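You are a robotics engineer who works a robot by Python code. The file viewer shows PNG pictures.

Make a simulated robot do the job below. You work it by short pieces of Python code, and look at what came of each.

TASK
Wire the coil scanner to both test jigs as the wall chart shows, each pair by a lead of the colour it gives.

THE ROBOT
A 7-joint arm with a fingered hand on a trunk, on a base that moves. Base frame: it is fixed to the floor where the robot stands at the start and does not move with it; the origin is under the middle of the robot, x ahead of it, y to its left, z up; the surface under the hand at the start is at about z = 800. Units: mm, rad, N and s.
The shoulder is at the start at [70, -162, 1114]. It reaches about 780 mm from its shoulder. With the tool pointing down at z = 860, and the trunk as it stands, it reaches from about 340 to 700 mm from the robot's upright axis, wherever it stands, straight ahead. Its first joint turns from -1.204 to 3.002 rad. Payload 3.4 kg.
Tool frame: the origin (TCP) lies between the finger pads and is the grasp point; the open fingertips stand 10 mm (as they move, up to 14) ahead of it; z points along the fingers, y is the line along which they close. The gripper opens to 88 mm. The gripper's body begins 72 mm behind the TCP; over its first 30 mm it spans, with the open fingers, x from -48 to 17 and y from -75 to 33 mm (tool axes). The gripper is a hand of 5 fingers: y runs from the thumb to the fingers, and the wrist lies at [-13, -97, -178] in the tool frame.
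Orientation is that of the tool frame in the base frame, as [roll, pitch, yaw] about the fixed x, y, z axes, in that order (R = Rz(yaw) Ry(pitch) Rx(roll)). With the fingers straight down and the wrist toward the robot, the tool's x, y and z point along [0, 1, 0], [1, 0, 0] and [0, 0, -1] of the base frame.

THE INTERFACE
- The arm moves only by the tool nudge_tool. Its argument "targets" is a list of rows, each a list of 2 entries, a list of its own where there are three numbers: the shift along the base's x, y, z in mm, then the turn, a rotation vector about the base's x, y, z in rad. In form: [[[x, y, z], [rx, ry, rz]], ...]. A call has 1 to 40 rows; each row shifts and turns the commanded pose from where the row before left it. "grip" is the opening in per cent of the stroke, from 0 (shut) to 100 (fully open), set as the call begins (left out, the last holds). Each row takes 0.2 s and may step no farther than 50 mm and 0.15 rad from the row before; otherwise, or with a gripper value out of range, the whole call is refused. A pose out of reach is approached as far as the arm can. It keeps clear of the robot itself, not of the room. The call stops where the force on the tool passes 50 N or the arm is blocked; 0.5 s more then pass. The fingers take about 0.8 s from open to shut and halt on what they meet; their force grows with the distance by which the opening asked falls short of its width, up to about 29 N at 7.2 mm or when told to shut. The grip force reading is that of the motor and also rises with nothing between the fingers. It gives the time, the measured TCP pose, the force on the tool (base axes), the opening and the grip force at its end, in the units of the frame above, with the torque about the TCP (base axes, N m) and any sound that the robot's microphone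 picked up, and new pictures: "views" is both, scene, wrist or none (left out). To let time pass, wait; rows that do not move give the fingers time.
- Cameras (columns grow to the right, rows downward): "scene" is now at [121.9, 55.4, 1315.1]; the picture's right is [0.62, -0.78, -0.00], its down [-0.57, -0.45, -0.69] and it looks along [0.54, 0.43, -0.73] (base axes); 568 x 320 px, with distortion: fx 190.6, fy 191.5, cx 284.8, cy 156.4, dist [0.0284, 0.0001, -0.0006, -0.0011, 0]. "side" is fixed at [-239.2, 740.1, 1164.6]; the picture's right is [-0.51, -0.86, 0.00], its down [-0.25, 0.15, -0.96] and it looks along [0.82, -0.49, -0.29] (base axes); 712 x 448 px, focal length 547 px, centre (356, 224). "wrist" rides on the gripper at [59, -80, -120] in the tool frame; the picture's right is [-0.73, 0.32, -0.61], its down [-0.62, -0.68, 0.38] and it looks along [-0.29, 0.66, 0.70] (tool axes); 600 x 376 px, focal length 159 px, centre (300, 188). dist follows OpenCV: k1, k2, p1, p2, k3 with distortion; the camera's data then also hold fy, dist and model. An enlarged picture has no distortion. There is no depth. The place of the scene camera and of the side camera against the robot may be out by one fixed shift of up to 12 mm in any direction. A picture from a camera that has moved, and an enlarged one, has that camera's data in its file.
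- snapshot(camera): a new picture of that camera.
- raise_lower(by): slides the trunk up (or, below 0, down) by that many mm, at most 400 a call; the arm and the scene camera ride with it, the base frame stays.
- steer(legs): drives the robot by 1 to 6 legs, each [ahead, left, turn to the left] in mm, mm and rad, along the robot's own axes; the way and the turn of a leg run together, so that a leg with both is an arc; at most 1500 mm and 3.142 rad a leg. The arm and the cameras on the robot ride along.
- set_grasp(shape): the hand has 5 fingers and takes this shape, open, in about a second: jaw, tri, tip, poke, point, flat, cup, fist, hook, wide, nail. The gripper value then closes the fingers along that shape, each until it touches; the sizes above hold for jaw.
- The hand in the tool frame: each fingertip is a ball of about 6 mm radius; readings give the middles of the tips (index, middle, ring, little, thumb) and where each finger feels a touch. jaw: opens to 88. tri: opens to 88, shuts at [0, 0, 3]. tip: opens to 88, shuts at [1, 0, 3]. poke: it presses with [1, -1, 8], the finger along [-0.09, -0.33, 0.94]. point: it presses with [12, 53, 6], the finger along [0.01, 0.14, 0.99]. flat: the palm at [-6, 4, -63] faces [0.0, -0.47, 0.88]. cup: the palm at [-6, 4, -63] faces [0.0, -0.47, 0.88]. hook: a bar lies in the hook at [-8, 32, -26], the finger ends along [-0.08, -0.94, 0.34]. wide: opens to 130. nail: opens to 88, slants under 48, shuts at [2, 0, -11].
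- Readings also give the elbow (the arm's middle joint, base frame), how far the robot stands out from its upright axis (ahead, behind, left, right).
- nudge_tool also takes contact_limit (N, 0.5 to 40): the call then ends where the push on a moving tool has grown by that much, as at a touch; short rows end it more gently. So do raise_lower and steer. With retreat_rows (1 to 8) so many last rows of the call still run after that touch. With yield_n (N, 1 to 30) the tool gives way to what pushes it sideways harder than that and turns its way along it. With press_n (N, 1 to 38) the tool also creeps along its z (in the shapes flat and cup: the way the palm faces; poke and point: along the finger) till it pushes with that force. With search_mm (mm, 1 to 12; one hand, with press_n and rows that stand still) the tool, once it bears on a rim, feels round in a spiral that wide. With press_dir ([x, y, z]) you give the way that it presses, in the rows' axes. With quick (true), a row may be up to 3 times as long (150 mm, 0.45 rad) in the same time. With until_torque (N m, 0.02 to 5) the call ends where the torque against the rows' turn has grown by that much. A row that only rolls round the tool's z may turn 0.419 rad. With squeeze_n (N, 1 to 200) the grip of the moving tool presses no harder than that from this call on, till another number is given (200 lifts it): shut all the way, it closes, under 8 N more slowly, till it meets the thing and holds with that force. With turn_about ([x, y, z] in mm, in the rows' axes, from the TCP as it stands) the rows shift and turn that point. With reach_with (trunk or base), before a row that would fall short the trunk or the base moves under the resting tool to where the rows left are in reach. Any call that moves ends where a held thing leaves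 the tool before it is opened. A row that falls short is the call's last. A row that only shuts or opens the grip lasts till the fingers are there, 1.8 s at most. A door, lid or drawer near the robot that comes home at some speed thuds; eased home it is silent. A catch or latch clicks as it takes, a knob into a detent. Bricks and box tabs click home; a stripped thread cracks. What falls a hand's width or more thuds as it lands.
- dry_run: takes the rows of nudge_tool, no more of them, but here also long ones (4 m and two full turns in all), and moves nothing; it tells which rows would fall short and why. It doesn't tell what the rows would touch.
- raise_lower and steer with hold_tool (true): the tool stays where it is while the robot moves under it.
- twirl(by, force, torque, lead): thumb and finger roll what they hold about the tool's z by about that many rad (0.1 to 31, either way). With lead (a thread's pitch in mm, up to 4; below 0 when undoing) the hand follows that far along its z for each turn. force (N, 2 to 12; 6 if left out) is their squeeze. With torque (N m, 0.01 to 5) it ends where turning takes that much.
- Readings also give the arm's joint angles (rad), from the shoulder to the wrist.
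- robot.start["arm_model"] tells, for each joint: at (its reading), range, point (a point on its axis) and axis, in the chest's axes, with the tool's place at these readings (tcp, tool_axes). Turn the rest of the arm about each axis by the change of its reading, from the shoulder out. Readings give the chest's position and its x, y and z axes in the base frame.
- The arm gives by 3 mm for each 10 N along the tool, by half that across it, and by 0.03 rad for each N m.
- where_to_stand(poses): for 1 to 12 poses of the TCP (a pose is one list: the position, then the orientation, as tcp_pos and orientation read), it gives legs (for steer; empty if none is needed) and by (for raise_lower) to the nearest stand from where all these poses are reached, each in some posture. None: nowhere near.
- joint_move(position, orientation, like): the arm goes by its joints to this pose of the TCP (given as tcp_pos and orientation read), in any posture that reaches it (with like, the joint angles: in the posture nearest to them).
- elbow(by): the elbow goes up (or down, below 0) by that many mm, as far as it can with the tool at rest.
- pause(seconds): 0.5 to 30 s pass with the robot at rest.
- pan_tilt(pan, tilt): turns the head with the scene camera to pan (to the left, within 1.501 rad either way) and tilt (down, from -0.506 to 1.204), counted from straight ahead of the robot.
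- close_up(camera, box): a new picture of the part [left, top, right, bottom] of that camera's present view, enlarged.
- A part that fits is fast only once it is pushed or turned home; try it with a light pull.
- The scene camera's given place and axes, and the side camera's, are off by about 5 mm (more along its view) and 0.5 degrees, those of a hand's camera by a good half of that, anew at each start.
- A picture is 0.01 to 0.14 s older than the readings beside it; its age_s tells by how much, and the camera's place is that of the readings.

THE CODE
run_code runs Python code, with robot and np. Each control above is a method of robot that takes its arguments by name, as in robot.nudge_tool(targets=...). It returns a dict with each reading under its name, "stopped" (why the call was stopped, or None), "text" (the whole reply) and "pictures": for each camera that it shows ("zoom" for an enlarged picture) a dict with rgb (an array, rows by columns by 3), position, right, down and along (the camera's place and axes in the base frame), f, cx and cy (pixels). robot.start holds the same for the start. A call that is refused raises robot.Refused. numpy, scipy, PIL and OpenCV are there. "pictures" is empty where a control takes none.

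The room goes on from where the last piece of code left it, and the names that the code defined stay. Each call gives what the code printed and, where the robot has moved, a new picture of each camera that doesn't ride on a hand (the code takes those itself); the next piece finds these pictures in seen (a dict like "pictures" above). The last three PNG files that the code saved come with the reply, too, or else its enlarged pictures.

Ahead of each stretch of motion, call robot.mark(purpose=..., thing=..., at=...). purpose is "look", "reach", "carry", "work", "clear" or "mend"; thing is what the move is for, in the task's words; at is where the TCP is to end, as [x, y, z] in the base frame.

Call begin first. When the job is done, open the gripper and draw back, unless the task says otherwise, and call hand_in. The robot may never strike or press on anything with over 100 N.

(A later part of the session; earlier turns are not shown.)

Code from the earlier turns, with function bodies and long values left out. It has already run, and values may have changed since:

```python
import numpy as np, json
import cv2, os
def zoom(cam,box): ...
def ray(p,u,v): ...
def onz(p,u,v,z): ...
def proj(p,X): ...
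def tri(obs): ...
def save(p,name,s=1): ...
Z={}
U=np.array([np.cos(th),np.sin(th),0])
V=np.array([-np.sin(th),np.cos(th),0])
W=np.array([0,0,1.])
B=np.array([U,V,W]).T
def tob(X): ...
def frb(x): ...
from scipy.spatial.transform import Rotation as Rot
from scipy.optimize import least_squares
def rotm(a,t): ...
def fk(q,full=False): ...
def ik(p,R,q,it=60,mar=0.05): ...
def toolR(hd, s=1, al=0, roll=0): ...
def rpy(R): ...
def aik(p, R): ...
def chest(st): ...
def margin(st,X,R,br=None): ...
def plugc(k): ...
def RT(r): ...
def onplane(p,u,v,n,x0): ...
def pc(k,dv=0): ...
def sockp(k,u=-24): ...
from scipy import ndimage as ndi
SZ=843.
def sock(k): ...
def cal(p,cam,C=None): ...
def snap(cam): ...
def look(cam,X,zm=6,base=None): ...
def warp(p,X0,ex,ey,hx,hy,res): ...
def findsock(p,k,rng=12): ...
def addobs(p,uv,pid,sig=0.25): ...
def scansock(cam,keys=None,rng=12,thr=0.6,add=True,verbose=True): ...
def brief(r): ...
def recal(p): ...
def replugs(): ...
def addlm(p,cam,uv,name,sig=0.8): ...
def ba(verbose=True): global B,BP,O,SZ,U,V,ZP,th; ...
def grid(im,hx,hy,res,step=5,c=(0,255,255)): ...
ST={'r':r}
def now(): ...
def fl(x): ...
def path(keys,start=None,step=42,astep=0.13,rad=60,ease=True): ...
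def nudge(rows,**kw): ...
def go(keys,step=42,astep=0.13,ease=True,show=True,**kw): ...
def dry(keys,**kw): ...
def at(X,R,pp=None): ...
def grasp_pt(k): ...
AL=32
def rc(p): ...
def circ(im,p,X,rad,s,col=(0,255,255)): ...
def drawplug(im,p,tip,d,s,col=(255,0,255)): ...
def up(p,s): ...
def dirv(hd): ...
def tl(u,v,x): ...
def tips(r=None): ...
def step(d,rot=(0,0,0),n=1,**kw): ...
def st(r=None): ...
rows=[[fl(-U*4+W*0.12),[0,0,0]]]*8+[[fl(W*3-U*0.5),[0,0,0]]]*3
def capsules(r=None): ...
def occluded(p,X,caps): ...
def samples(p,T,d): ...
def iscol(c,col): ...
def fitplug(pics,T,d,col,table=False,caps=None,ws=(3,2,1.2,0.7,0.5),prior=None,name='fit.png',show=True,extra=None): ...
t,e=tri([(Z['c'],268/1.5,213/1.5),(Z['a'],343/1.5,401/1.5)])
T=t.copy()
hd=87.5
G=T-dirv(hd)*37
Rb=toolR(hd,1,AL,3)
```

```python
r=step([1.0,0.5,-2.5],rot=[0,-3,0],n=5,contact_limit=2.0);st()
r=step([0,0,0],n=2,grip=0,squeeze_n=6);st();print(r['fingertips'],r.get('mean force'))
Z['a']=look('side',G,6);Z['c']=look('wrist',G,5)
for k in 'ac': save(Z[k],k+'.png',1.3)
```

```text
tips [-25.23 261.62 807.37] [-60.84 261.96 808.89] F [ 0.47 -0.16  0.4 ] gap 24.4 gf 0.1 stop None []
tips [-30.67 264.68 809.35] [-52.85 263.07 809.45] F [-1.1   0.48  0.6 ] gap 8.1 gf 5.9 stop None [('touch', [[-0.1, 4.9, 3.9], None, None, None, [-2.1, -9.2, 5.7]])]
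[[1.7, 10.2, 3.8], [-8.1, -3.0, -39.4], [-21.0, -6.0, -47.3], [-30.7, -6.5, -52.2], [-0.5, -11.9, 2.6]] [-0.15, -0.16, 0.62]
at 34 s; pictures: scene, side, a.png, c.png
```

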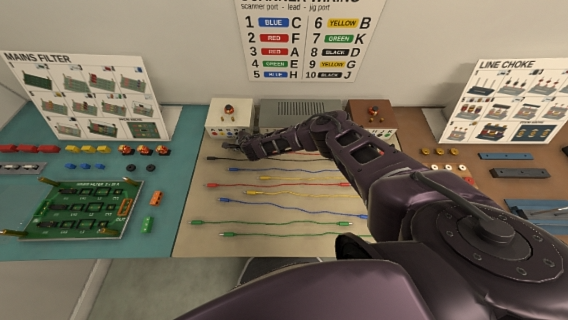

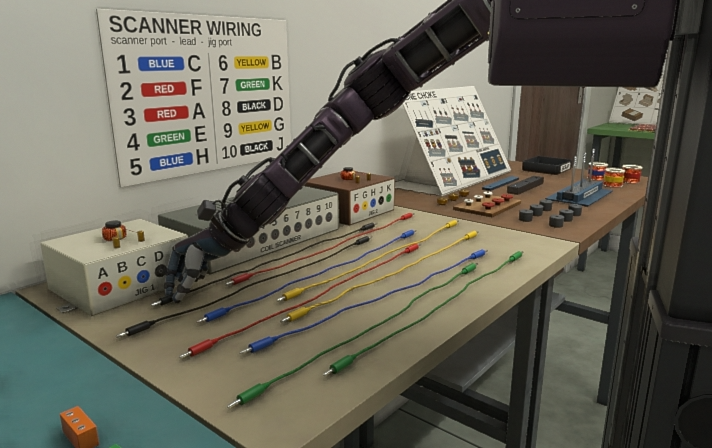

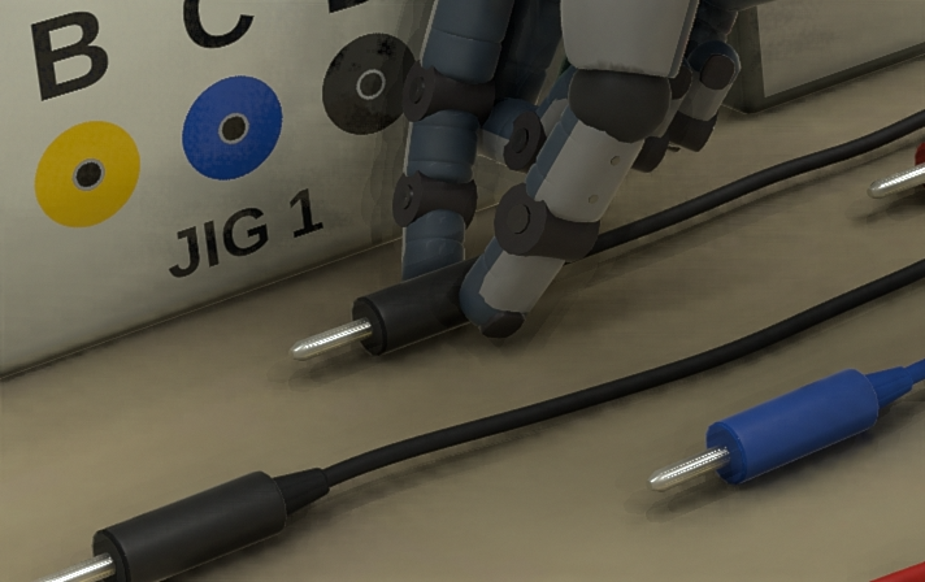

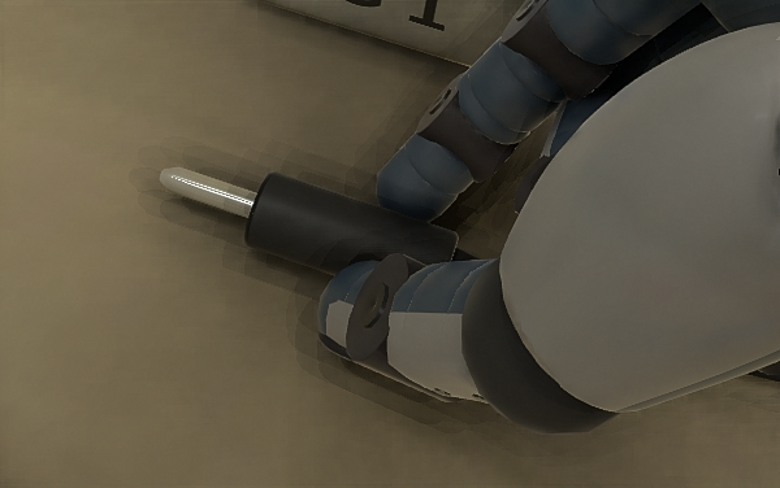

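```python
robot.mark(purpose='carry',thing='black lead, plug for jig port D',at=fl(at(sock('D')-U*42,toolR(0,1,AL,50))[0]))
def wtool(X=(15,0,10),zm=6):
    b=snap('wrist');R_,p_=RT(now());return look('wrist',p_+R_@np.array(X,float),zm,b)
w0=wtool()
r=step([-2,0,8],n=2);st();print(r['fingertips']);w1=wtool()
r=step([-2,0,4],n=4,squeeze_n=12);st();print(r['fingertips']);w2=wtool()
Z['a']=look('side',G+W*12,6)
save(np.vstack([np.hstack([w0['rgb'],w1['rgb']]),np.hstack([w2['rgb'],cv2.resize(Z['a']['rgb'],(600,376))])]),'a.png')
```

```text
tips [-35.41 264.41 816.3 ] [-54.23 264.21 817.17] F [-0.12  0.57 -0.1 ] gap 7.2 gf 6.1 stop None [('touch', [[-0.1, 6.1, 4.5], None, None, None, [-0.8, -6.0, 3.8]])]
[[1.2, 8.8, 3.1], [-7.5, -2.4, -46.2], [-20.1, -6.0, -53.1], [-30.7, -7.4, -56.6], [0.7, -10.0, 2.0]]
tips [-37.48 264.7  819.86] [-55.21 263.9  821.35] F [ 0.12 -0.89 -0.5 ] gap 6.6 gf 11.3 stop None [('touch', [[-0.2, 4.9, 4.5], None, None, None, [-0.6, -6.8, 2.7]])]
[[0.6, 8.9, 3.6], [-6.3, -2.1, -49.0], [-20.2, -4.0, -55.1], [-31.4, -5.4, -59.1], [0.0, -8.8, 1.7]]
at 36 s; pictures: scene, side, a.png
```

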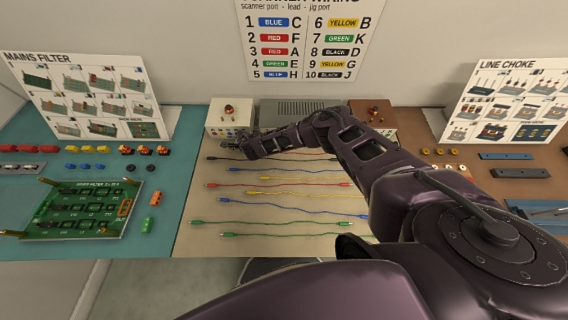

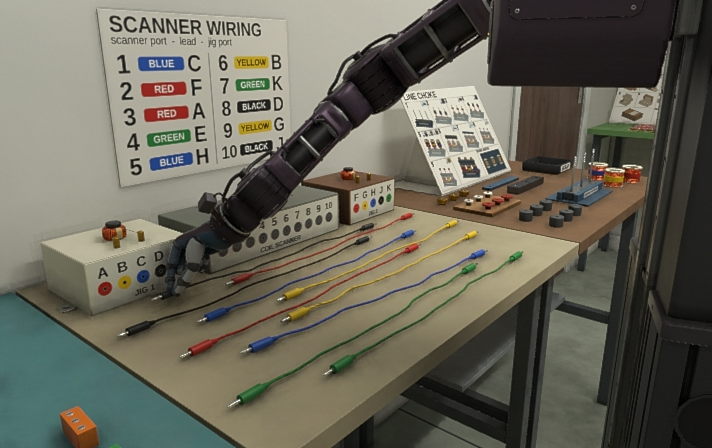

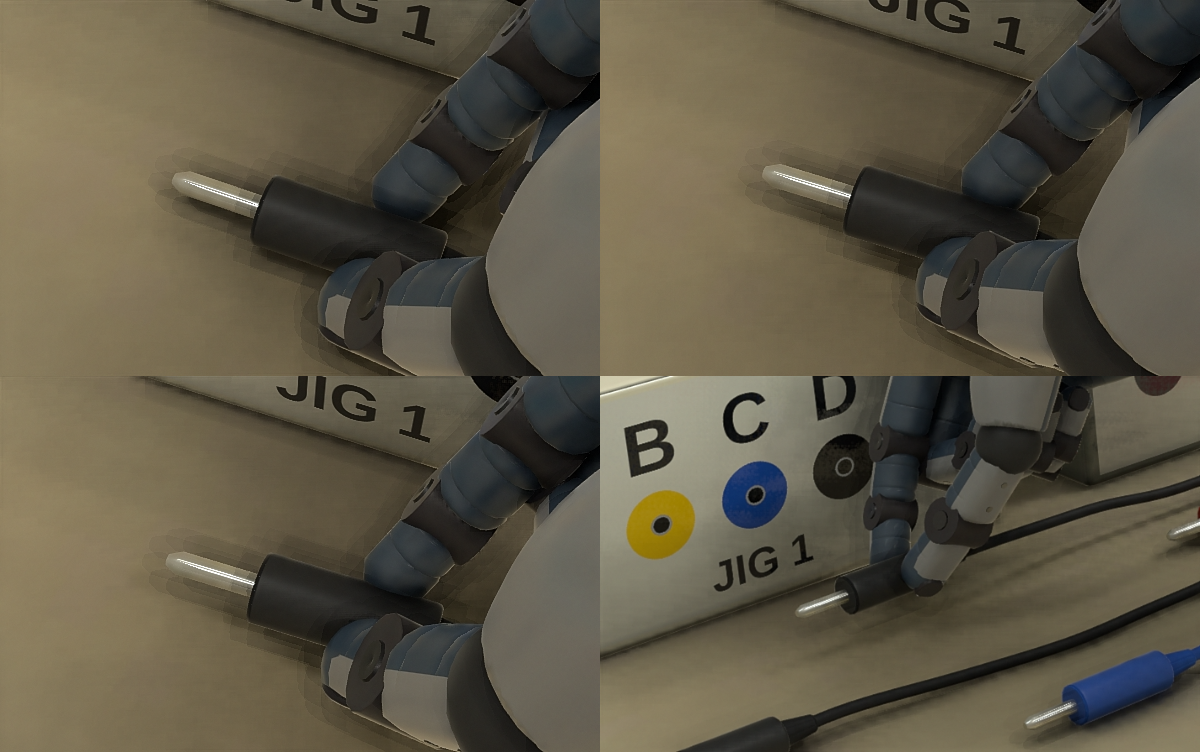

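```python
def fitplug(pics,T,d,col,table=False,caps=None,ws=(3,2,1.2,0.8,0.5),prior=None,name='fit.png',show=True,extra=None,clicks=(),quiet=False):
    T=np.array(T,float);d=np.array(d,float);caps=capsules() if caps is None else caps
    ims=[cv2.GaussianBlur(p['rgb'].astype(np.float32),(0,0),0.8) for p in pics];T_0,d_0=T.copy(),d.copy()
    for w in ws:
        D=[]
        for p,im in zip(pics,ims):
            S,N,K,a,b=samples(p,T,d);X=T-S[:,:1]*d+S[:,1:2]*a+S[:,2:3]*b
            uv=proj(p,X);tn=proj(p,X+d*0.1)-uv;n=proj(p,X+N*0.1)-uv
            side=K<2;pn=np.c_[-tn[:,1],tn[:,0]];pn*=np.sign((pn*n).sum(1))[:,None];n[side]=pn[side];n/=np.linalg.norm(n,axis=1)[:,None]
            ppm=p['f']/((X-p['position'])@p['along']);ppm[side]=np.abs(((proj(p,X+a*0.1)-uv)*n).sum(1))[side]*10
            ts=np.arange(-w-1.2,w+1.21,0.1)
            Q=(uv[:,None,:]+n[:,None,:]*(ts[None,:,None]*ppm[:,None,None])-0.5).astype(np.float32)
            pr=cv2.remap(im,Q[...,0],Q[...,1],cv2.INTER_LINEAR);lp=np.log(pr+25)
            k=max(2,int(round(10/ppm.mean()*1.0)));g=np.zeros(pr.shape[:2]);g[:,k:-k]=np.linalg.norm(lp[:,2*k:]-lp[:,:-2*k],axis=2)
            ic=iscol(pr,col).astype(float);inn=np.roll(ndi.uniform_filter1d(ic,5,axis=1),8,1);out=np.roll(ndi.uniform_filter1d(ic,5,axis=1),-8,1)
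            bar=(K%2==0)[:,None];win=(np.abs(ts)<=w+1e-6)*np.exp(-0.5*(ts/(1.3*w))**2)
            # pin: both edges together, and the outside must be calm
            i1=np.where(K==1)[0];h=len(i1)//2;gc=g.copy()
            calm=np.roll(ndi.uniform_filter1d(g,5,axis=1),-(k+4),1);gp=np.sqrt(np.clip(np.minimum(g,0.6)-calm,1e-4,None))
            pair=gp[i1[:h]]*gp[i1[h:]][:,::-1];gc[i1[:h]]=pair;gc[i1[h:]]=pair[:,::-1]
            sc_=gc*np.where(bar,inn*(1-0.7*out),1)*win
            j=sc_.argmax(1);ii=np.arange(len(j));jj=np.clip(j[:,None]+np.arange(-3,4),0,len(ts)-1);gg=gc[ii[:,None],jj]**4+1e-12;tb=(gg*ts[jj]).sum(1)/gg.sum(1)
            ok=(sc_[ii,j]>np.where(K==1,0.04,0.07))&~occluded(p,X,caps)&(uv[:,0]>5)&(uv[:,1]>5)&(uv[:,0]<im.shape[1]-5)&(uv[:,1]<im.shape[0]-5)
            if w>2.5: ok&=K%2==0
            if w>1.5: ok&=K!=3
            D.append((p,S[ok],a,b,n[ok],(uv+n*(tb*ppm)[:,None])[ok],ppm[ok],np.array([1,0.8,0.8,0.6])[K[ok]]*min(1,ppm.mean()/3)))
        e1=np.cross(W,d);e1/=np.linalg.norm(e1);e2=np.cross(d,e1)
        def un(x):
            if table: x=np.r_[x[0],x[1],0,x[2],0]
            dd=d+e1*x[3]+e2*x[4];dd/=np.linalg.norm(dd);return T-d*30+x[:3]+dd*30,dd
        def res(x):
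            T_,d_=un(x);o=[]
            for p,S,a,b,n,f,ppm,wt in D:
                if len(S): o.append(((proj(p,T_-S[:,:1]*d_+S[:,1:2]*a+S[:,2:3]*b)-f)*n).sum(1)/ppm*wt/0.2)
            for p,l,uv_ in clicks: o.append(np.tile((proj(p,T_-d_*l)-uv_)/(p['f']/((T_-p['position'])@p['along']))/0.3,6))
            sp,sa=prior or (8,0.3)
            o.append((T_-d_*36-(T_0-d_0*36))/sp);o.append((d_-d_0)/sa)
            if extra is not None: o.append(extra(T_,d_))
            return np.concatenate(o)
        s=least_squares(res,np.zeros(3 if table else 5),loss='cauchy' if w<2.5 else 'soft_l1',f_scale=max(1.2,1.5*w),x_scale=[1,1,.03] if table else [1,1,1,.03,.03]);T,d=un(s.x)
    if show:
        tiles=[];ST['tiles']=[]
        for p,S,a,b,n,f,ppm,wt in D:
            c=proj(p,T-d*22);pm=p['f']/((T-p['position'])@p['along']);s_=7.0/pm;hw,hh=280,190
            q=dict(p);M=np.array([[s_,0,hw-s_*c[0]+0.5*s_-0.5],[0,s_,hh-s_*c[1]+0.5*s_-0.5]]);im=cv2.warpAffine(p['rgb'],M,(2*hw,2*hh),flags=cv2.INTER_CUBIC)
            im=(255*(im/255.)**0.75).astype(np.uint8)
            q.update(f=p['f']*s_,cx=(p['cx']-c[0])*s_+hw,cy=(p['cy']-c[1])*s_+hh);q['rgb']=im.copy();ST['tiles'].append(q)
            drawplug(im,q,T,d,1)
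            for x in f: cv2.circle(im,(int((x[0]-c[0])*s_+hw),int((x[1]-c[1])*s_+hh)),1,(0,255,255),-1)
            tiles.append(im)
        save(np.hstack(tiles),name)
    sd=np.sqrt(np.diag(np.linalg.inv(s.jac.T@s.jac+1e-9*np.eye(len(s.x)))))
    if not quiet: print('fit tip',tob(T),'hd %.1f pitch %.1f'%(np.degrees(np.arctan2(d@V,d@U)),np.degrees(np.arcsin(d[2]))),'n',[len(x[1]) for x in D],'med res %.2f'%(np.median(np.abs(s.fun))*0.2),'sd',sd[:3].round(2))
    return T,d
def inhand(T,d):
    R_,p_=RT(now());t=R_.T@(T-p_);dd=R_.T@d;f=np.array(now()['fingertips']);c=(f[0]+f[4])/2;l=(t-c)@dd;off=t-dd*l-c
    print('in hand: tip',t,'dir',dd,'alpha %.1f yaw %.1f'%(np.degrees(np.arcsin(dd[2])),np.degrees(np.arcsin(dd[1]))),'pinch at %.1f from tip, axis off'%l,off)
    return t,dd
t,e=tri([(w2,165,560-376),(Z['a'],(795-600)*712/600,(612-376)*448/376)]);print(tob(t),e)
T,d=fitplug([Z['a'],w2],t,dirv(92),'k');HT,HD=inhand(T,d)
```

```text
[-50.24 302.63 818.36] [0.6, 0.6]
fit tip [-50.11 301.6  818.  ] hd 89.4 pitch -2.0 n [29, 42] med res 0.06 sd [0.13 0.12 0.14]
in hand: tip [30.47 -5.19 24.44] dir [ 0.83 -0.03  0.56] alpha 33.7 yaw -1.7 pinch at 37.3 from tip, axis off [-0.86 -4.11  1.06]
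at 36 s; pictures: fit.png
```

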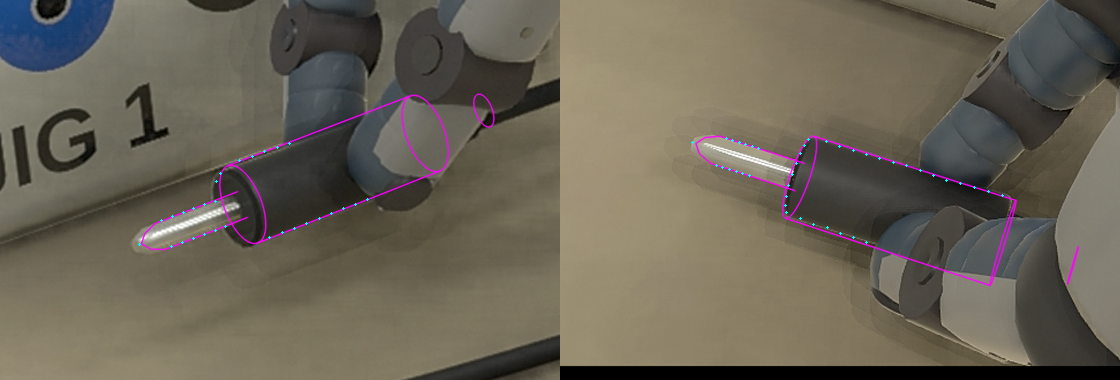

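```python
def align(R,HD,dw):
    a=R@HD;c=np.cross(a,dw);s=np.linalg.norm(c)
    return (rotm(c/s,np.arcsin(min(s,1))) if s>1e-9 else np.eye(3))@R
HT=HT+np.array([0,2.5,0])
Ri=align(toolR(0,1,AL,50),HD,U);Rm=toolR(50,1,AL,18)
keys=[at(frb([-58,260,840]),Rm),at(sock('D')-U*9,Ri,HT)]
print(dry(keys).split('\n')[0])
r=go(keys,step=25,astep=0.12);st()
def refine(cam,keys,rng=5,thr=0.8,b=None,add=False):
    """correct a view by the sockets seen in it; returns a function that corrects pictures of this view"""
    b=b or snap(cam);obs=[];caps=capsules()
    for k in keys:
        if occluded(b,sock(k)[None],caps)[0]: continue
        p=look(cam,sock(k),6,b)
        if p is None: continue
        f=findsock(p,k,rng)
        if f is None or f[1]<thr: continue
        obs.append((k,np.array([(f[0][0]-p['cx'])/p['f'],(f[0][1]-p['cy'])/p['f']]),f[3]))
        if add: addobs(p,f[0],k)
    Rc=np.array([b['right'],b['down'],b['along']]).T;piv=np.array(now()['tcp_pos']) if cam=='wrist' else b['position']
    def un(x):
        Q=Rot.from_rotvec(x[3:]).as_matrix();return piv+Q@(b['position']-piv)+x[:3],Q@Rc
    def res(x):
        P,R_=un(x);o=[x[:3]/(0.8 if cam!='side' else 0.2),x[3:]/(0.003 if cam!='side' else 0.0003)]
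        for k,xy,_ in obs:
            Y=R_.T@(sock(k)-P);o.append((Y[:2]/Y[2]-xy)*Y[2]/0.12)
        return np.concatenate(o)
    s=least_squares(res,np.zeros(6),loss='soft_l1',f_scale=2,x_scale=[1,1,1,.003,.003,.003]);P,R_=un(s.x)
    print(cam,'sockets',' '.join('%s(%.1f %.1f)'%(k,*o) for k,_,o in obs),'corr',s.x[:3]@B,(s.x[3:]@B*1000).round(1),'res',(np.abs(s.fun[6:]).max()*0.12).round(2) if obs else None)
    def fix(p):
        if p is None: return None
        q=dict(p);q.update(position=P,right=R_[:,0],down=R_[:,1],along=R_[:,2]);return q
    fix.n=len(obs);fix.x=s.x
    return fix
fw=refine('wrist',list('ABCDE')+['1'],add=True);fs=refine('side',list('ABC'))
Rt,pt=RT(now());T=pt+Rt@HT;d=Rt@HD
pw=fw(look('wrist',T-d*15,5));ps=fs(look('side',T-d*15,6))
T,d=fitplug([ps,pw],T,d,'k');inhand(T,d)
```

```text
every row is in reach
go 16 rows; err [-0.49 -0.02 -0.61] [-0.3   0.24 -0.33] F [-0.15  1.11 -0.9 ] gap 6.7 12.5 q [ 0.5   0.01 -0.68  1.23  0.01 -1.29  3.03] cz 1280.8 stop None
tips [-46.29 247.63 828.53] [-47.19 258.15 842.87] F [-0.15  1.11 -0.9 ] gap 6.7 gf 12.5 stop None [('touch', [[-0.8, 5.3, 3.4], None, None, None, [-1.2, -6.0, 4.0]])]
wrist sockets A(-3.3 3.6) B(-2.8 3.4) C(-2.4 3.2) D(-2.0 3.1) E(-1.7 2.9) 1(-1.1 2.4) corr [-0.6   1.41 -1.61] [-1.1  0.8  1.9] res 0.02
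side sockets A(-0.0 -0.1) B(-0.0 -0.1) C(-0.1 -0.1) corr [0.01 0.01 0.01] [-0. -0.  0.] res 0.02
fit tip [ -9.61 257.14 835.29] hd 1.4 pitch 1.7 n [36, 41] med res 0.04 sd [0.08 0.06 0.07]
in hand: tip [29.09 -3.78 26.18] dir [ 0.83 -0.08  0.55] alpha 33.7 yaw -4.4 pinch at 37.2 from tip, axis off [-2.03 -0.98  2.9 ]
at 39 s; pictures: scene, side, fit.png
```

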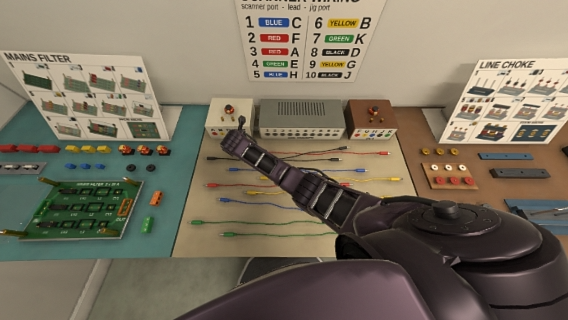

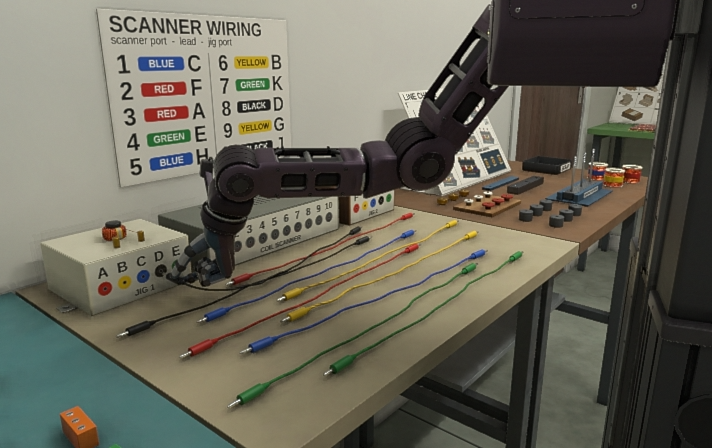

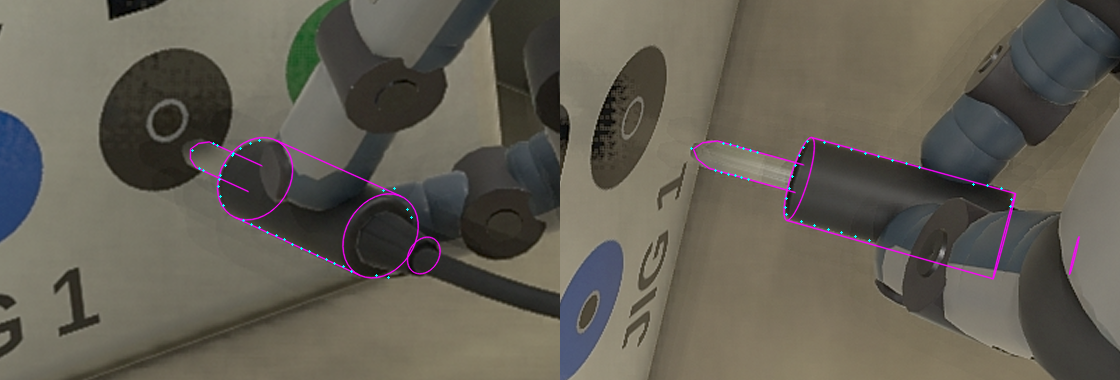

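```python
def correct(T,d,k,gap,rotfrac=1.0,n=2,bias=(0,0),**kw):
    Rt,pt=RT(now());c=np.cross(d,U)*rotfrac;Q=Rot.from_rotvec(c).as_matrix()
    dt=sock(k)-U*gap+V*bias[0]+W*bias[1]-T;sh=dt+(Q-np.eye(3))@(pt-T)
    r=nudge([[fl(sh/n),fl(c/n)]]*n,**kw);return T+dt,Q@d
T,d=correct(T,d,'D',3.0);st();print(now()['joint angles'])
fw=refine('wrist',list('ABCDE')+['1'],add=True)
pw=fw(look('wrist',T-d*15,5));ps=fs(look('side',T-d*15,6))
T,d=fitplug([ps,pw],T,d,'k');inhand(T,d);print(SZ)
print(robot.dry_run(targets=[[fl(U*10),[0,0,0]]]*2)['text'][:200])
```

```text
tips [-39.08 245.33 831.76] [-39.28 255.86 846.13] F [-0.29 -0.54 -0.6 ] gap 6.7 gf 11.9 stop None [('touch', [[0.2, 5.4, 3.1], None, None, None, [-1.0, -6.2, 3.6]])]
[0.525, 0.003, -0.66, 1.201, 0.035, -1.309, 3.023]
wrist sockets A(-3.0 4.5) B(-2.3 4.5) C(-1.5 4.5) D(-0.8 4.5) E(-0.0 4.6) 1(2.2 4.6) corr [-1.27 -0.49 -0.86] [0.7 0.5 0. ] res 0.02
fit tip [ -2.78 255.26 836.97] hd 0.2 pitch 0.4 n [40, 34] med res 0.07 sd [0.09 0.07 0.07]
in hand: tip [27.78 -4.22 26.68] dir [ 0.83 -0.08  0.55] alpha 33.3 yaw -4.8 pinch at 36.4 from tip, axis off [-2.8  -1.24  4.05]
836.6805651635628
every row is in reach
fingertips at the last pose, as now bent (base frame): [[598.0, 575.0, 832.0], [572.0, 544.0, 867.0], [556.0, 543.0, 868.0], [546.0, 542.0, 868.0], [594.0, 585.0, 846.0]]
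at 40 s; pictures: scene, side, fit.png
```

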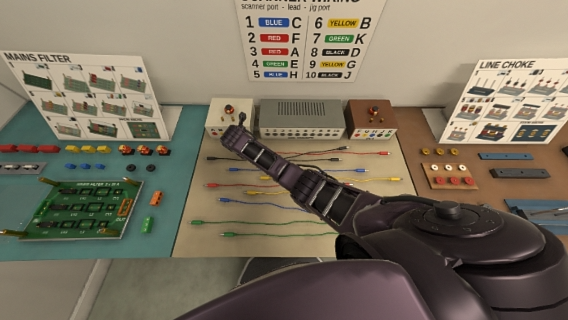

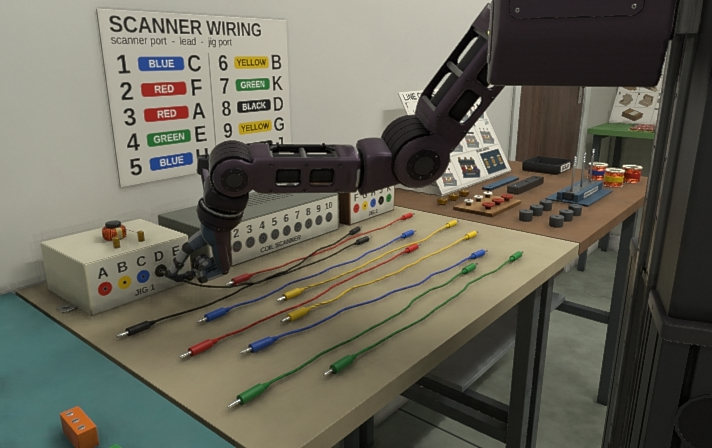

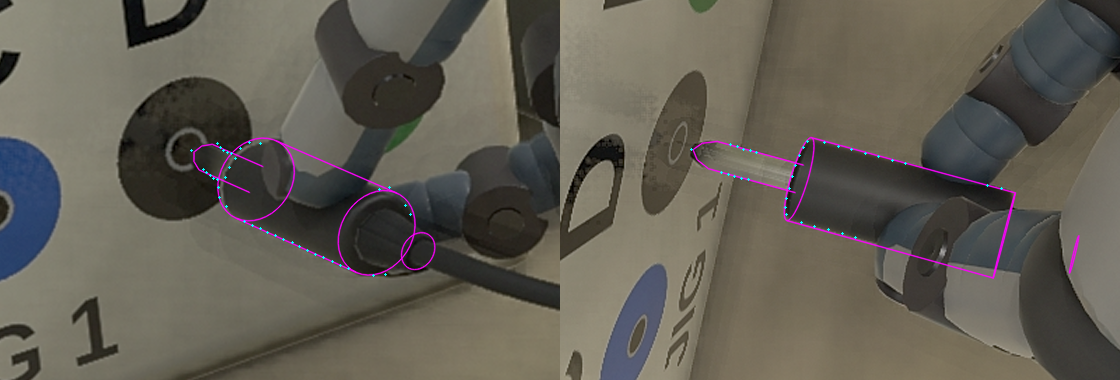

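```python
robot.mark(purpose='work',thing='black lead, plug into jig port D',at=fl(np.array(now()['tcp_pos'])+U*19))
p0=np.array(now()['tcp_pos'])
r=step([21,-0.25,-0.3],n=10,contact_limit=7);st();print((np.array(r['tcp_pos'])-p0)@B);print(r['text'][-400:])
T2=T+np.array(r['tcp_pos'])-p0
fw=refine('wrist',list('ABCE')+['1'])
pw=fw(look('wrist',T2-d*15,5));ps=fs(look('side',T2-d*15,6))
T,d=fitplug([ps,pw],T2,d,'k');inhand(T,d)
```

```text
tips [-21.79 244.31 835.96] [-21.18 250.36 843.4 ] F [ 0.08 -2.25  2.8 ] gap 5.5 gf 12.0 stop stopped in row 10: the force on the tool changed by as much as was asked; the commanded pose now lies on the row's line, as far along as the tool got [('touch', [[-2.1, 3.8, 6.4], None, None, None, [-1.6, -4.0, 6.2]])]
[16.65 -2.27 -0.2 ]
, 173.0]
robot x, y, heading: [126.2, 211.0, 0.674]
stands out: [605.0, 261.0, 261.0, 261.0]
chest position: [127.1, 211.1, 1279.8]
chest axes: [[0.7794, 0.6265, 0.0], [-0.6265, 0.7794, 0.0014], [0.0009, -0.0011, 1.0]]
head pan, tilt: [-0.353, 1.051]
stopped in row 10: the force on the tool changed by as much as was asked; the commanded pose now lies on the row's line, as far along as the tool got
wrist sockets A(-0.4 0.9) B(-0.2 0.6) C(-0.0 0.3) E(-0.0 -0.3) 1(-0.9 -1.1) corr [ 0.14  0.1  -0.53] [-0.4  0.2  2.1] res 0.01
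fit tip [ 11.04 255.26 836.54] hd -1.5 pitch 0.7 n [44, 27] med res 0.15 sd [0.11 0.11 0.11]
in hand: tip [24.14 -5.23 26.79] dir [ 0.84 -0.07  0.53] alpha 32.1 yaw -3.9 pinch at 32.3 from tip, axis off [-4.98 -2.96  7.52]
at 43 s; pictures: scene, side, fit.png
```

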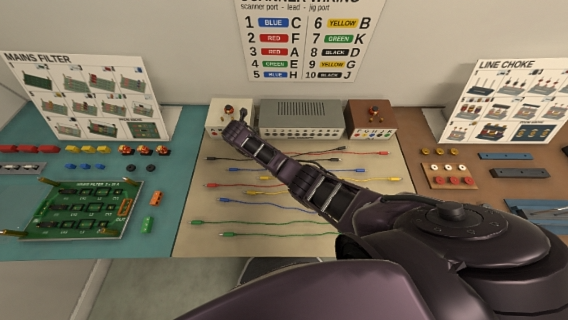

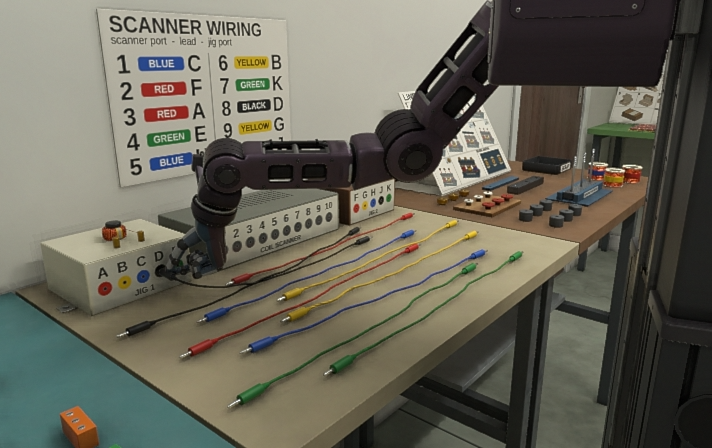

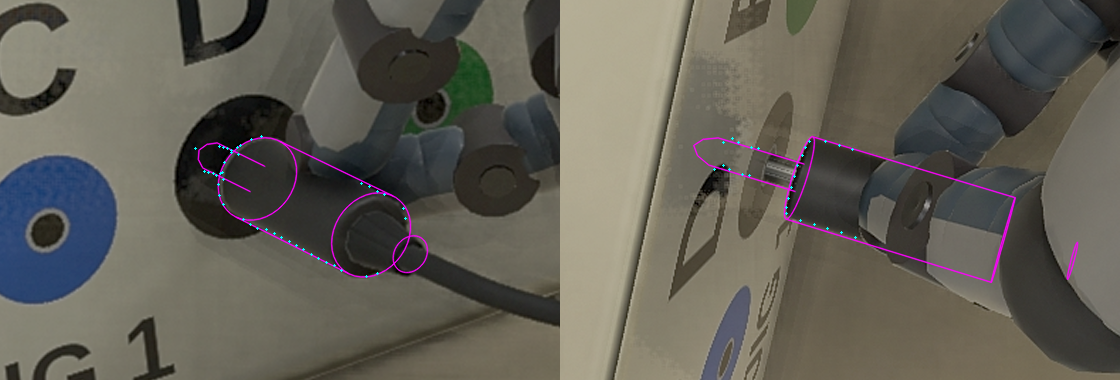

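```python
r=step([-19,2.7,-1.3],n=4,grip=20);st();print(r['fingertips'])
fw=refine('wrist',list('ABCE')+['1'])
pw=fw(look('wrist',T-d*30,5));ps=fs(look('side',T-d*30,6))
T,d=fitplug([ps,pw],T,d,'k',show=False);inhand(T,d)
def showtips(ps_,T=None,d=None,s=1.0,name='a.png',corr=None):
    out=[]
    for p in ps_:
        im=up(p,s*376/p['rgb'].shape[0]);s_=s*376/p['rgb'].shape[0];im=(255*(im/255.)**0.75).astype(np.uint8)
        for x in tips(): circ(im,p,x,6,s_)
        if T is not None: drawplug(im,p,T,d,s_)
        out.append(im)
    h=min(o.shape[0] for o in out);save(np.hstack([o[:h] for o in out]),name)
showtips([ps,pw],T,d,1.2)
```

```text
tips [-43.04 244.63 826.18] [-40.74 263.57 850.53] F [ 0.41 -0.03  0.3 ] gap 18.4 gf 0.1 stop None []
[[0.0, 14.7, 3.4], [-7.3, -3.6, -40.0], [-21.2, -5.5, -46.8], [-31.0, -7.7, -53.2], [0.7, -16.2, 2.3]]
wrist sockets A(-3.0 2.0) B(-2.4 1.9) C(-1.9 1.7) E(-1.2 1.4) 1(-0.4 0.9) corr [-0.62  0.86  0.16] [-0.4 -0.1  1.8] res 0.01
fit tip [ 10.92 255.12 836.59] hd -0.4 pitch 0.1 n [35, 49] med res 0.13 sd [0.1  0.07 0.08]
in hand: tip [43.16 -4.03 33.67] dir [ 0.83 -0.07  0.55] alpha 33.3 yaw -4.1 pinch at 52.8 from tip, axis off [-1.18  0.52  1.87]
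at 44 s; pictures: scene, side, a.png
```

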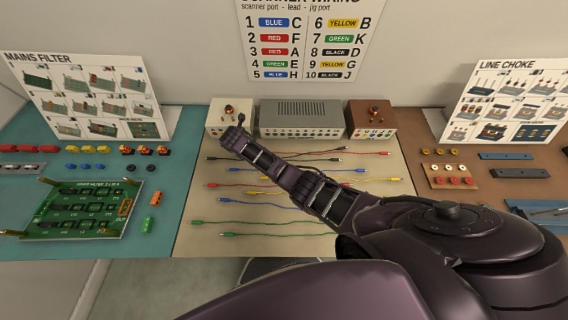

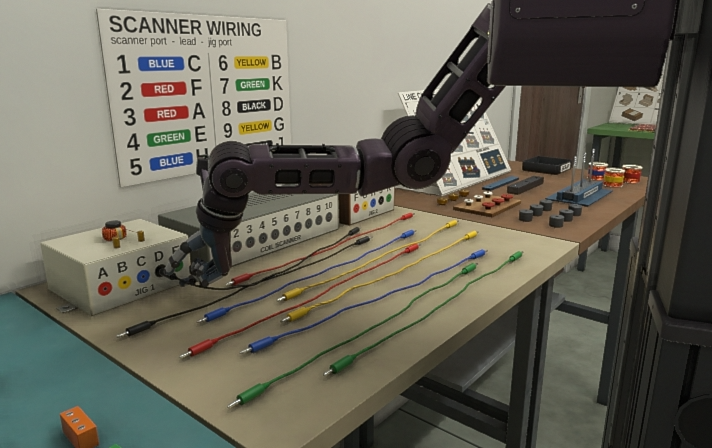

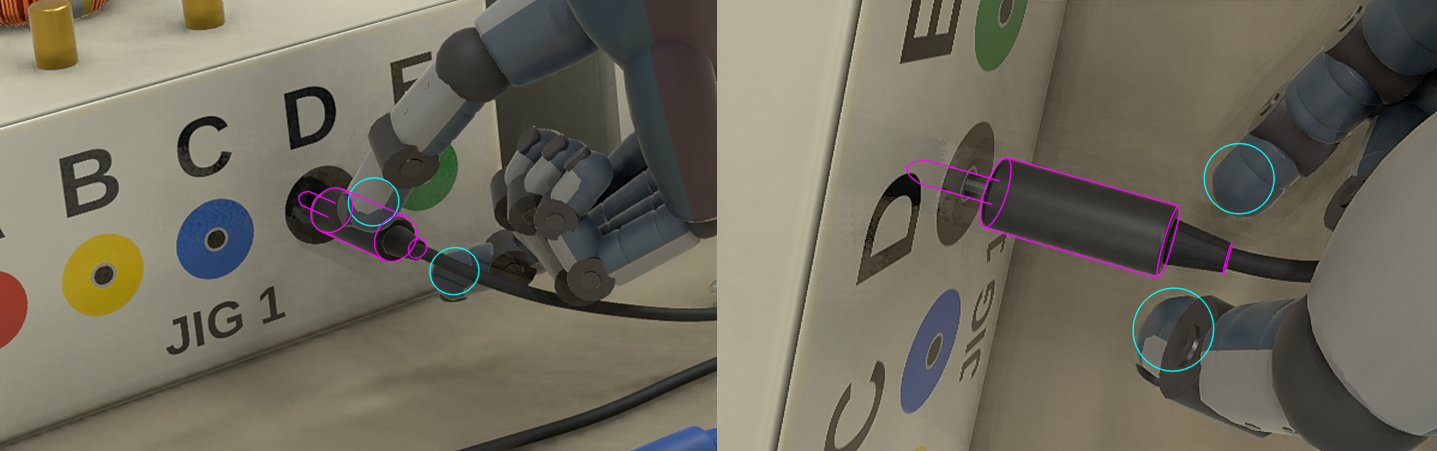

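```python
r=step([0,0,0],n=1,grip=0,squeeze_n=10);st();print(r['fingertips'])
w0=wtool()
p0=np.array(now()['tcp_pos'])
r=step([14,0,0],n=10,contact_limit=16);st();print((np.array(r['tcp_pos'])-p0)@B,r['fingertips']);print(r['text'][-300:])
fw=refine('wrist',list('ABCE')+['1'])
pw=fw(look('wrist',T-d*25,5));ps=fs(look('side',T-d*25,6))
T,d=fitplug([ps,pw],T+U*3,d,'k',show=False)
showtips([ps,pw],T,d,1.2)
```

```text
tips [-40.8  251.36 839.75] [-44.54 255.95 842.41] F [-0.43 -4.08  2.7 ] gap 0.0 gf 4.7 stop None [('touch', [[0.5, 0.1, 4.7], None, None, None, None])]
[[3.3, 0.0, 3.3], [-6.7, -3.6, -43.6], [-21.8, -5.7, -49.9], [-30.9, -7.0, -54.1], [-1.1, -4.7, 2.5]]
tips [-34.29 248.64 840.58] [-38.8  252.99 842.08] F [-13.52  -9.35   6.1 ] gap 0.0 gf 5.1 stop None [('touch', [[-1.0, 1.8, 6.4], None, None, None, [-3.2, -3.5, 6.7]])]
[ 8.11 -2.86  1.2 ] [[1.8, 0.3, 2.7], [-6.4, -2.9, -44.6], [-20.4, -5.2, -51.4], [-29.7, -5.7, -55.6], [-3.5, -3.3, 2.0]]
, -5.061]
trunk travel left (down, up): [-767.0, 173.0]
robot x, y, heading: [126.1, 210.9, 0.674]
stands out: [590.0, 261.0, 261.0, 261.0]
chest position: [124.9, 209.1, 1279.8]
chest axes: [[0.7792, 0.6267, 0.003], [-0.6267, 0.7792, 0.0014], [-0.0014, -0.0029, 1.0]]
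head pan, tilt: [-0.353, 1.051]
wrist sockets C(-3.4 4.8) E(-2.0 4.4) 1(-0.4 3.8) corr [-1.01  1.41 -1.27] [0.5 0.6 2. ] res 0.03
fit tip [ 10.89 255.27 837.  ] hd -2.4 pitch 2.3 n [43, 39] med res 0.13 sd [0.09 0.06 0.07]
at 48 s; pictures: scene, side, a.png
```

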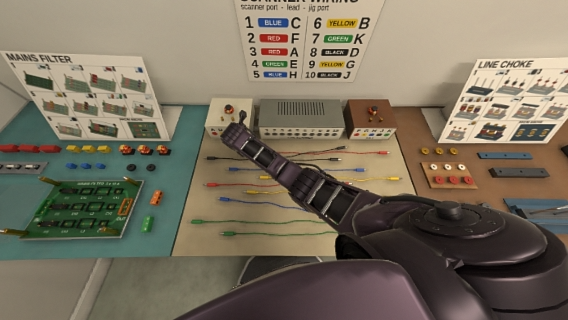

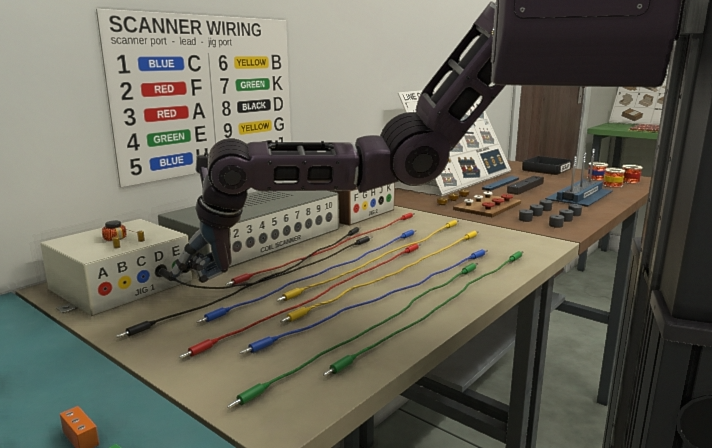

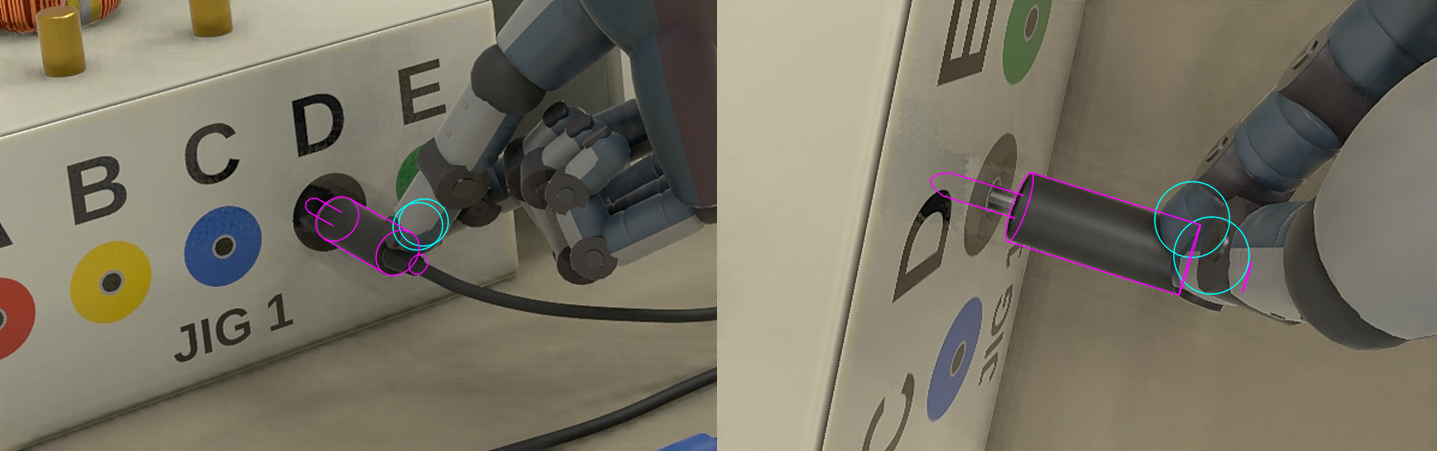

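```python
robot.mark(purpose='mend',thing='black lead, plug into jig port D',at=fl(np.array(now()['tcp_pos'])))
r=step([-8,0,0],n=2);st()
r=step([0,0.8,-0.7],n=2,grip=21);st();print(r['fingertips'])
fw=refine('wrist',list('ABCE')+['1'])
pw=fw(look('wrist',T-d*35,6));ps=fs(look('side',T-d*35,6))
T,d=fitplug([ps,pw],T,U,'k',show=False);inhand(T,d)
def crop(p,X,ppm=12,hw=350,hh=260,gamma=0.7):
    c=proj(p,X);pm=p['f']/((X-p['position'])@p['along']);s_=ppm/pm
    M=np.array([[s_,0,hw-s_*c[0]+0.5*s_-0.5],[0,s_,hh-s_*c[1]+0.5*s_-0.5]]);im=cv2.warpAffine(p['rgb'],M,(2*hw,2*hh),flags=cv2.INTER_CUBIC)
    q=dict(p);q.update(f=p['f']*s_,cx=(p['cx']-c[0])*s_+hw,cy=(p['cy']-c[1])*s_+hh,rgb=(255*(im/255.)**gamma).astype(np.uint8));return q
def showtips(ps_,X,T=None,d=None,ppm=10,name='a.png',hw=300,hh=230,draw=True):
    out=[];ST['crops']=[]
    for p in ps_:
        q=crop(p,X,ppm,hw,hh);ST['crops'].append(q);im=q['rgb'].copy()
        if draw:
            for x in tips(): circ(im,q,x,6,1)
        if T is not None: drawplug(im,q,T,d,1)
        out.append(im)
    save(np.hstack(out),name)
showtips([ps,pw],T-d*42,T,d,12,hw=350,hh=280)
```

```text
tips [-38.24 249.98 840.08] [-40.68 254.18 840.05] F [-1.37 -7.46  4.5 ] gap 0.0 gf 5.2 stop None []
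tips [-39.15 244.1  822.37] [-36.54 264.19 847.81] F [-0.82  0.07  0.1 ] gap 20.2 gf 0.1 stop None []
[[-0.5, 16.0, 3.0], [-7.4, -2.4, -40.9], [-21.8, -6.2, -46.8], [-30.7, -7.4, -52.2], [0.2, -16.5, 2.1]]
wrist sockets A(-1.5 1.2) B(-1.3 1.1) C(-1.1 1.1) E(-0.7 1.0) 1(-0.2 1.0) corr [-0.31  0.54 -0.12] [0.  0.1 0.3] res 0.01
fit tip [ 10.68 255.17 836.32] hd -0.4 pitch -0.2 n [37, 45] med res 0.13 sd [0.1  0.06 0.08]
in hand: tip [39.9  -5.62 29.47] dir [ 0.83 -0.07  0.55] alpha 33.6 yaw -4.0 pinch at 48.5 from tip, axis off [-0.21 -1.95  0.06]
at 52 s; pictures: scene, side, a.png
```

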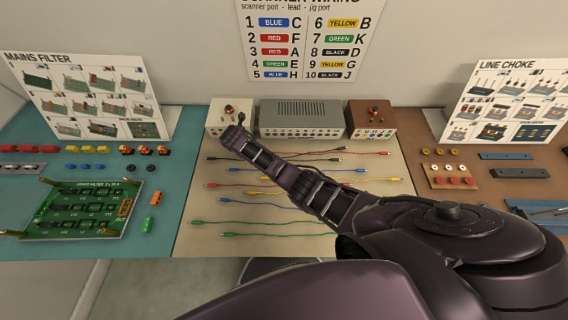

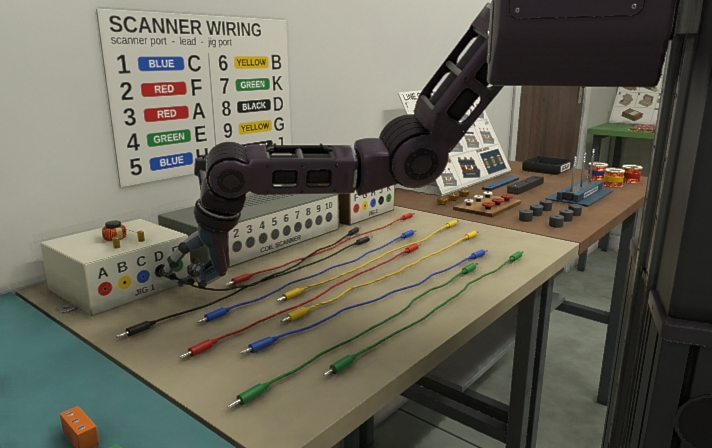

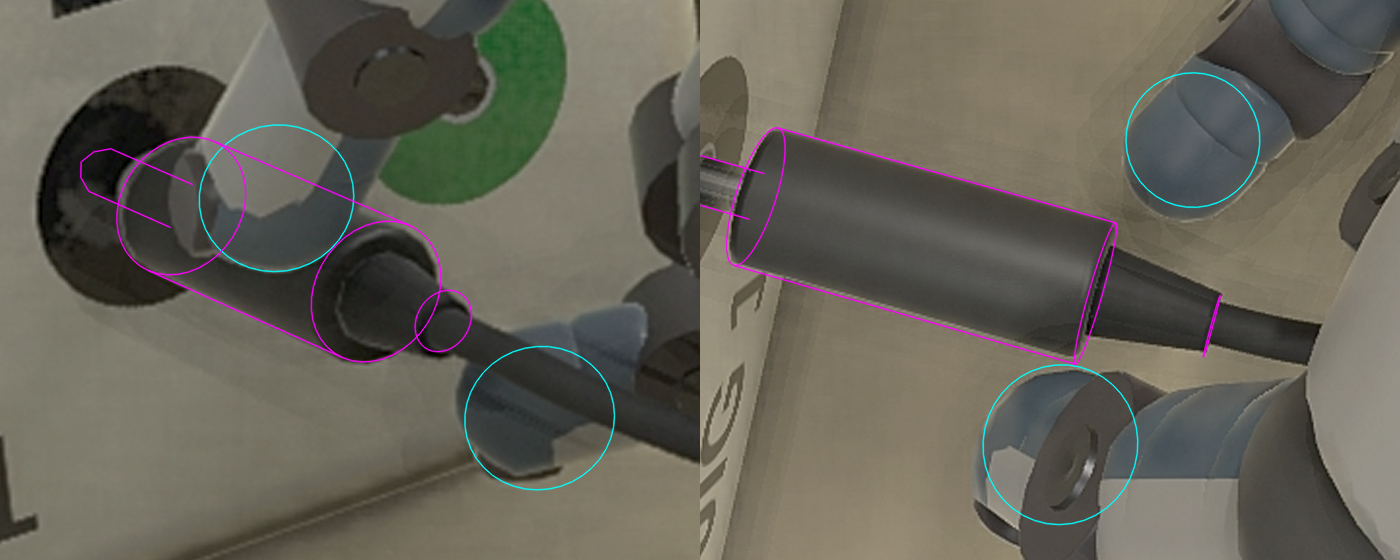

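```python
robot.mark(purpose='work',thing='black lead, plug into jig port D',at=fl(np.array(now()['tcp_pos'])+U*16))
r=step([10,1.1,0.6],n=2);st()
r=step([0,0,0],n=2,grip=0,squeeze_n=7.5);st();print(r['fingertips'])
r=step([0,0,0],n=2,squeeze_n=20);st();print(r['fingertips'],np.array(r['mean force'])@B)
def depth(k,T,col,show=False):
    ps=look('side',T-U*25,6);pw=look('wrist',T-U*30,6)
    ex=lambda T_,d_:np.r_[(T_-d_*((T_-sock(k))@U)-sock(k))@np.c_[V,W]/0.1]
    T2,d2=fitplug([ps],T,U,col,show=show,extra=ex,quiet=True,prior=(8,0.03));return T2,d2,ps,pw
for i in range(3):
    r=step([2.5,0,0],n=2,contact_limit=12);F=np.array(r['wrist_force'])@B
    T,d,ps,pw=depth('D',T,'k');print('F',F,'tips',[tob(x) for x in tips()],'gap',r['finger_gap'],r['gripper_force'],'depth',tob(T),r['stopped'],[l for l in r['text'].split('\n') if 'sound' in l or 'click' in l])
    if np.linalg.norm(F[1:])>5 or F[0]<-16: break
showtips([ps,pw],T-d*35,T,d,10,hw=350,hh=250)
```

```text
tips [-28.44 244.82 823.56] [-25.87 264.87 849.03] F [0.13 0.06 0.  ] gap 19.8 gf 0.0 stop None []
tips [-26.12 249.16 828.62] [-25.58 261.16 844.56] F [-0.7   0.13  0.  ] gap 7.6 gf 7.4 stop None [('touch', [[-0.2, 5.4, 4.1], None, None, None, [-0.2, -4.7, 2.5]])]
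[[0.6, 9.5, 4.1], [-6.6, -3.4, -44.6], [-20.9, -5.9, -50.2], [-29.7, -6.0, -55.0], [0.4, -10.4, 2.6]]
tips [-25.36 249.25 828.27] [-25.42 259.83 843.76] F [-2.15 -0.75 -0.4 ] gap 4.7 gf 19.7 stop None [('touch', [[1.1, 5.3, 4.1], None, None, None, [-0.2, -5.2, 3.1]])]
[[0.7, 9.5, 4.4], [-7.0, -1.9, -48.9], [-20.8, -4.7, -53.8], [-30.6, -5.7, -58.7], [0.5, -9.1, 2.0]] [-0.81 -0.84  0.34]
F [-4.88 -1.93  0.  ] tips [array([-24.82, 249.26, 827.98]), array([-24.88, 259.87, 843.44])] gap 4.7 20.1 depth [ 11.96 254.84 836.83] None []
F [-7.95 -1.95 -0.2 ] tips [array([-24.87, 248.81, 827.79]), array([-25.73, 259.64, 842.77])] gap 4.6 20.5 depth [ 12.14 254.93 836.61] None []
F [-9.49 -1.21 -0.3 ] tips [array([-24.44, 248.57, 829.58]), array([-25.32, 259.1 , 843.89])] gap 4.5 20.1 depth [ 11.59 254.67 836.82] None []
at 57 s; pictures: scene, side, a.png
```

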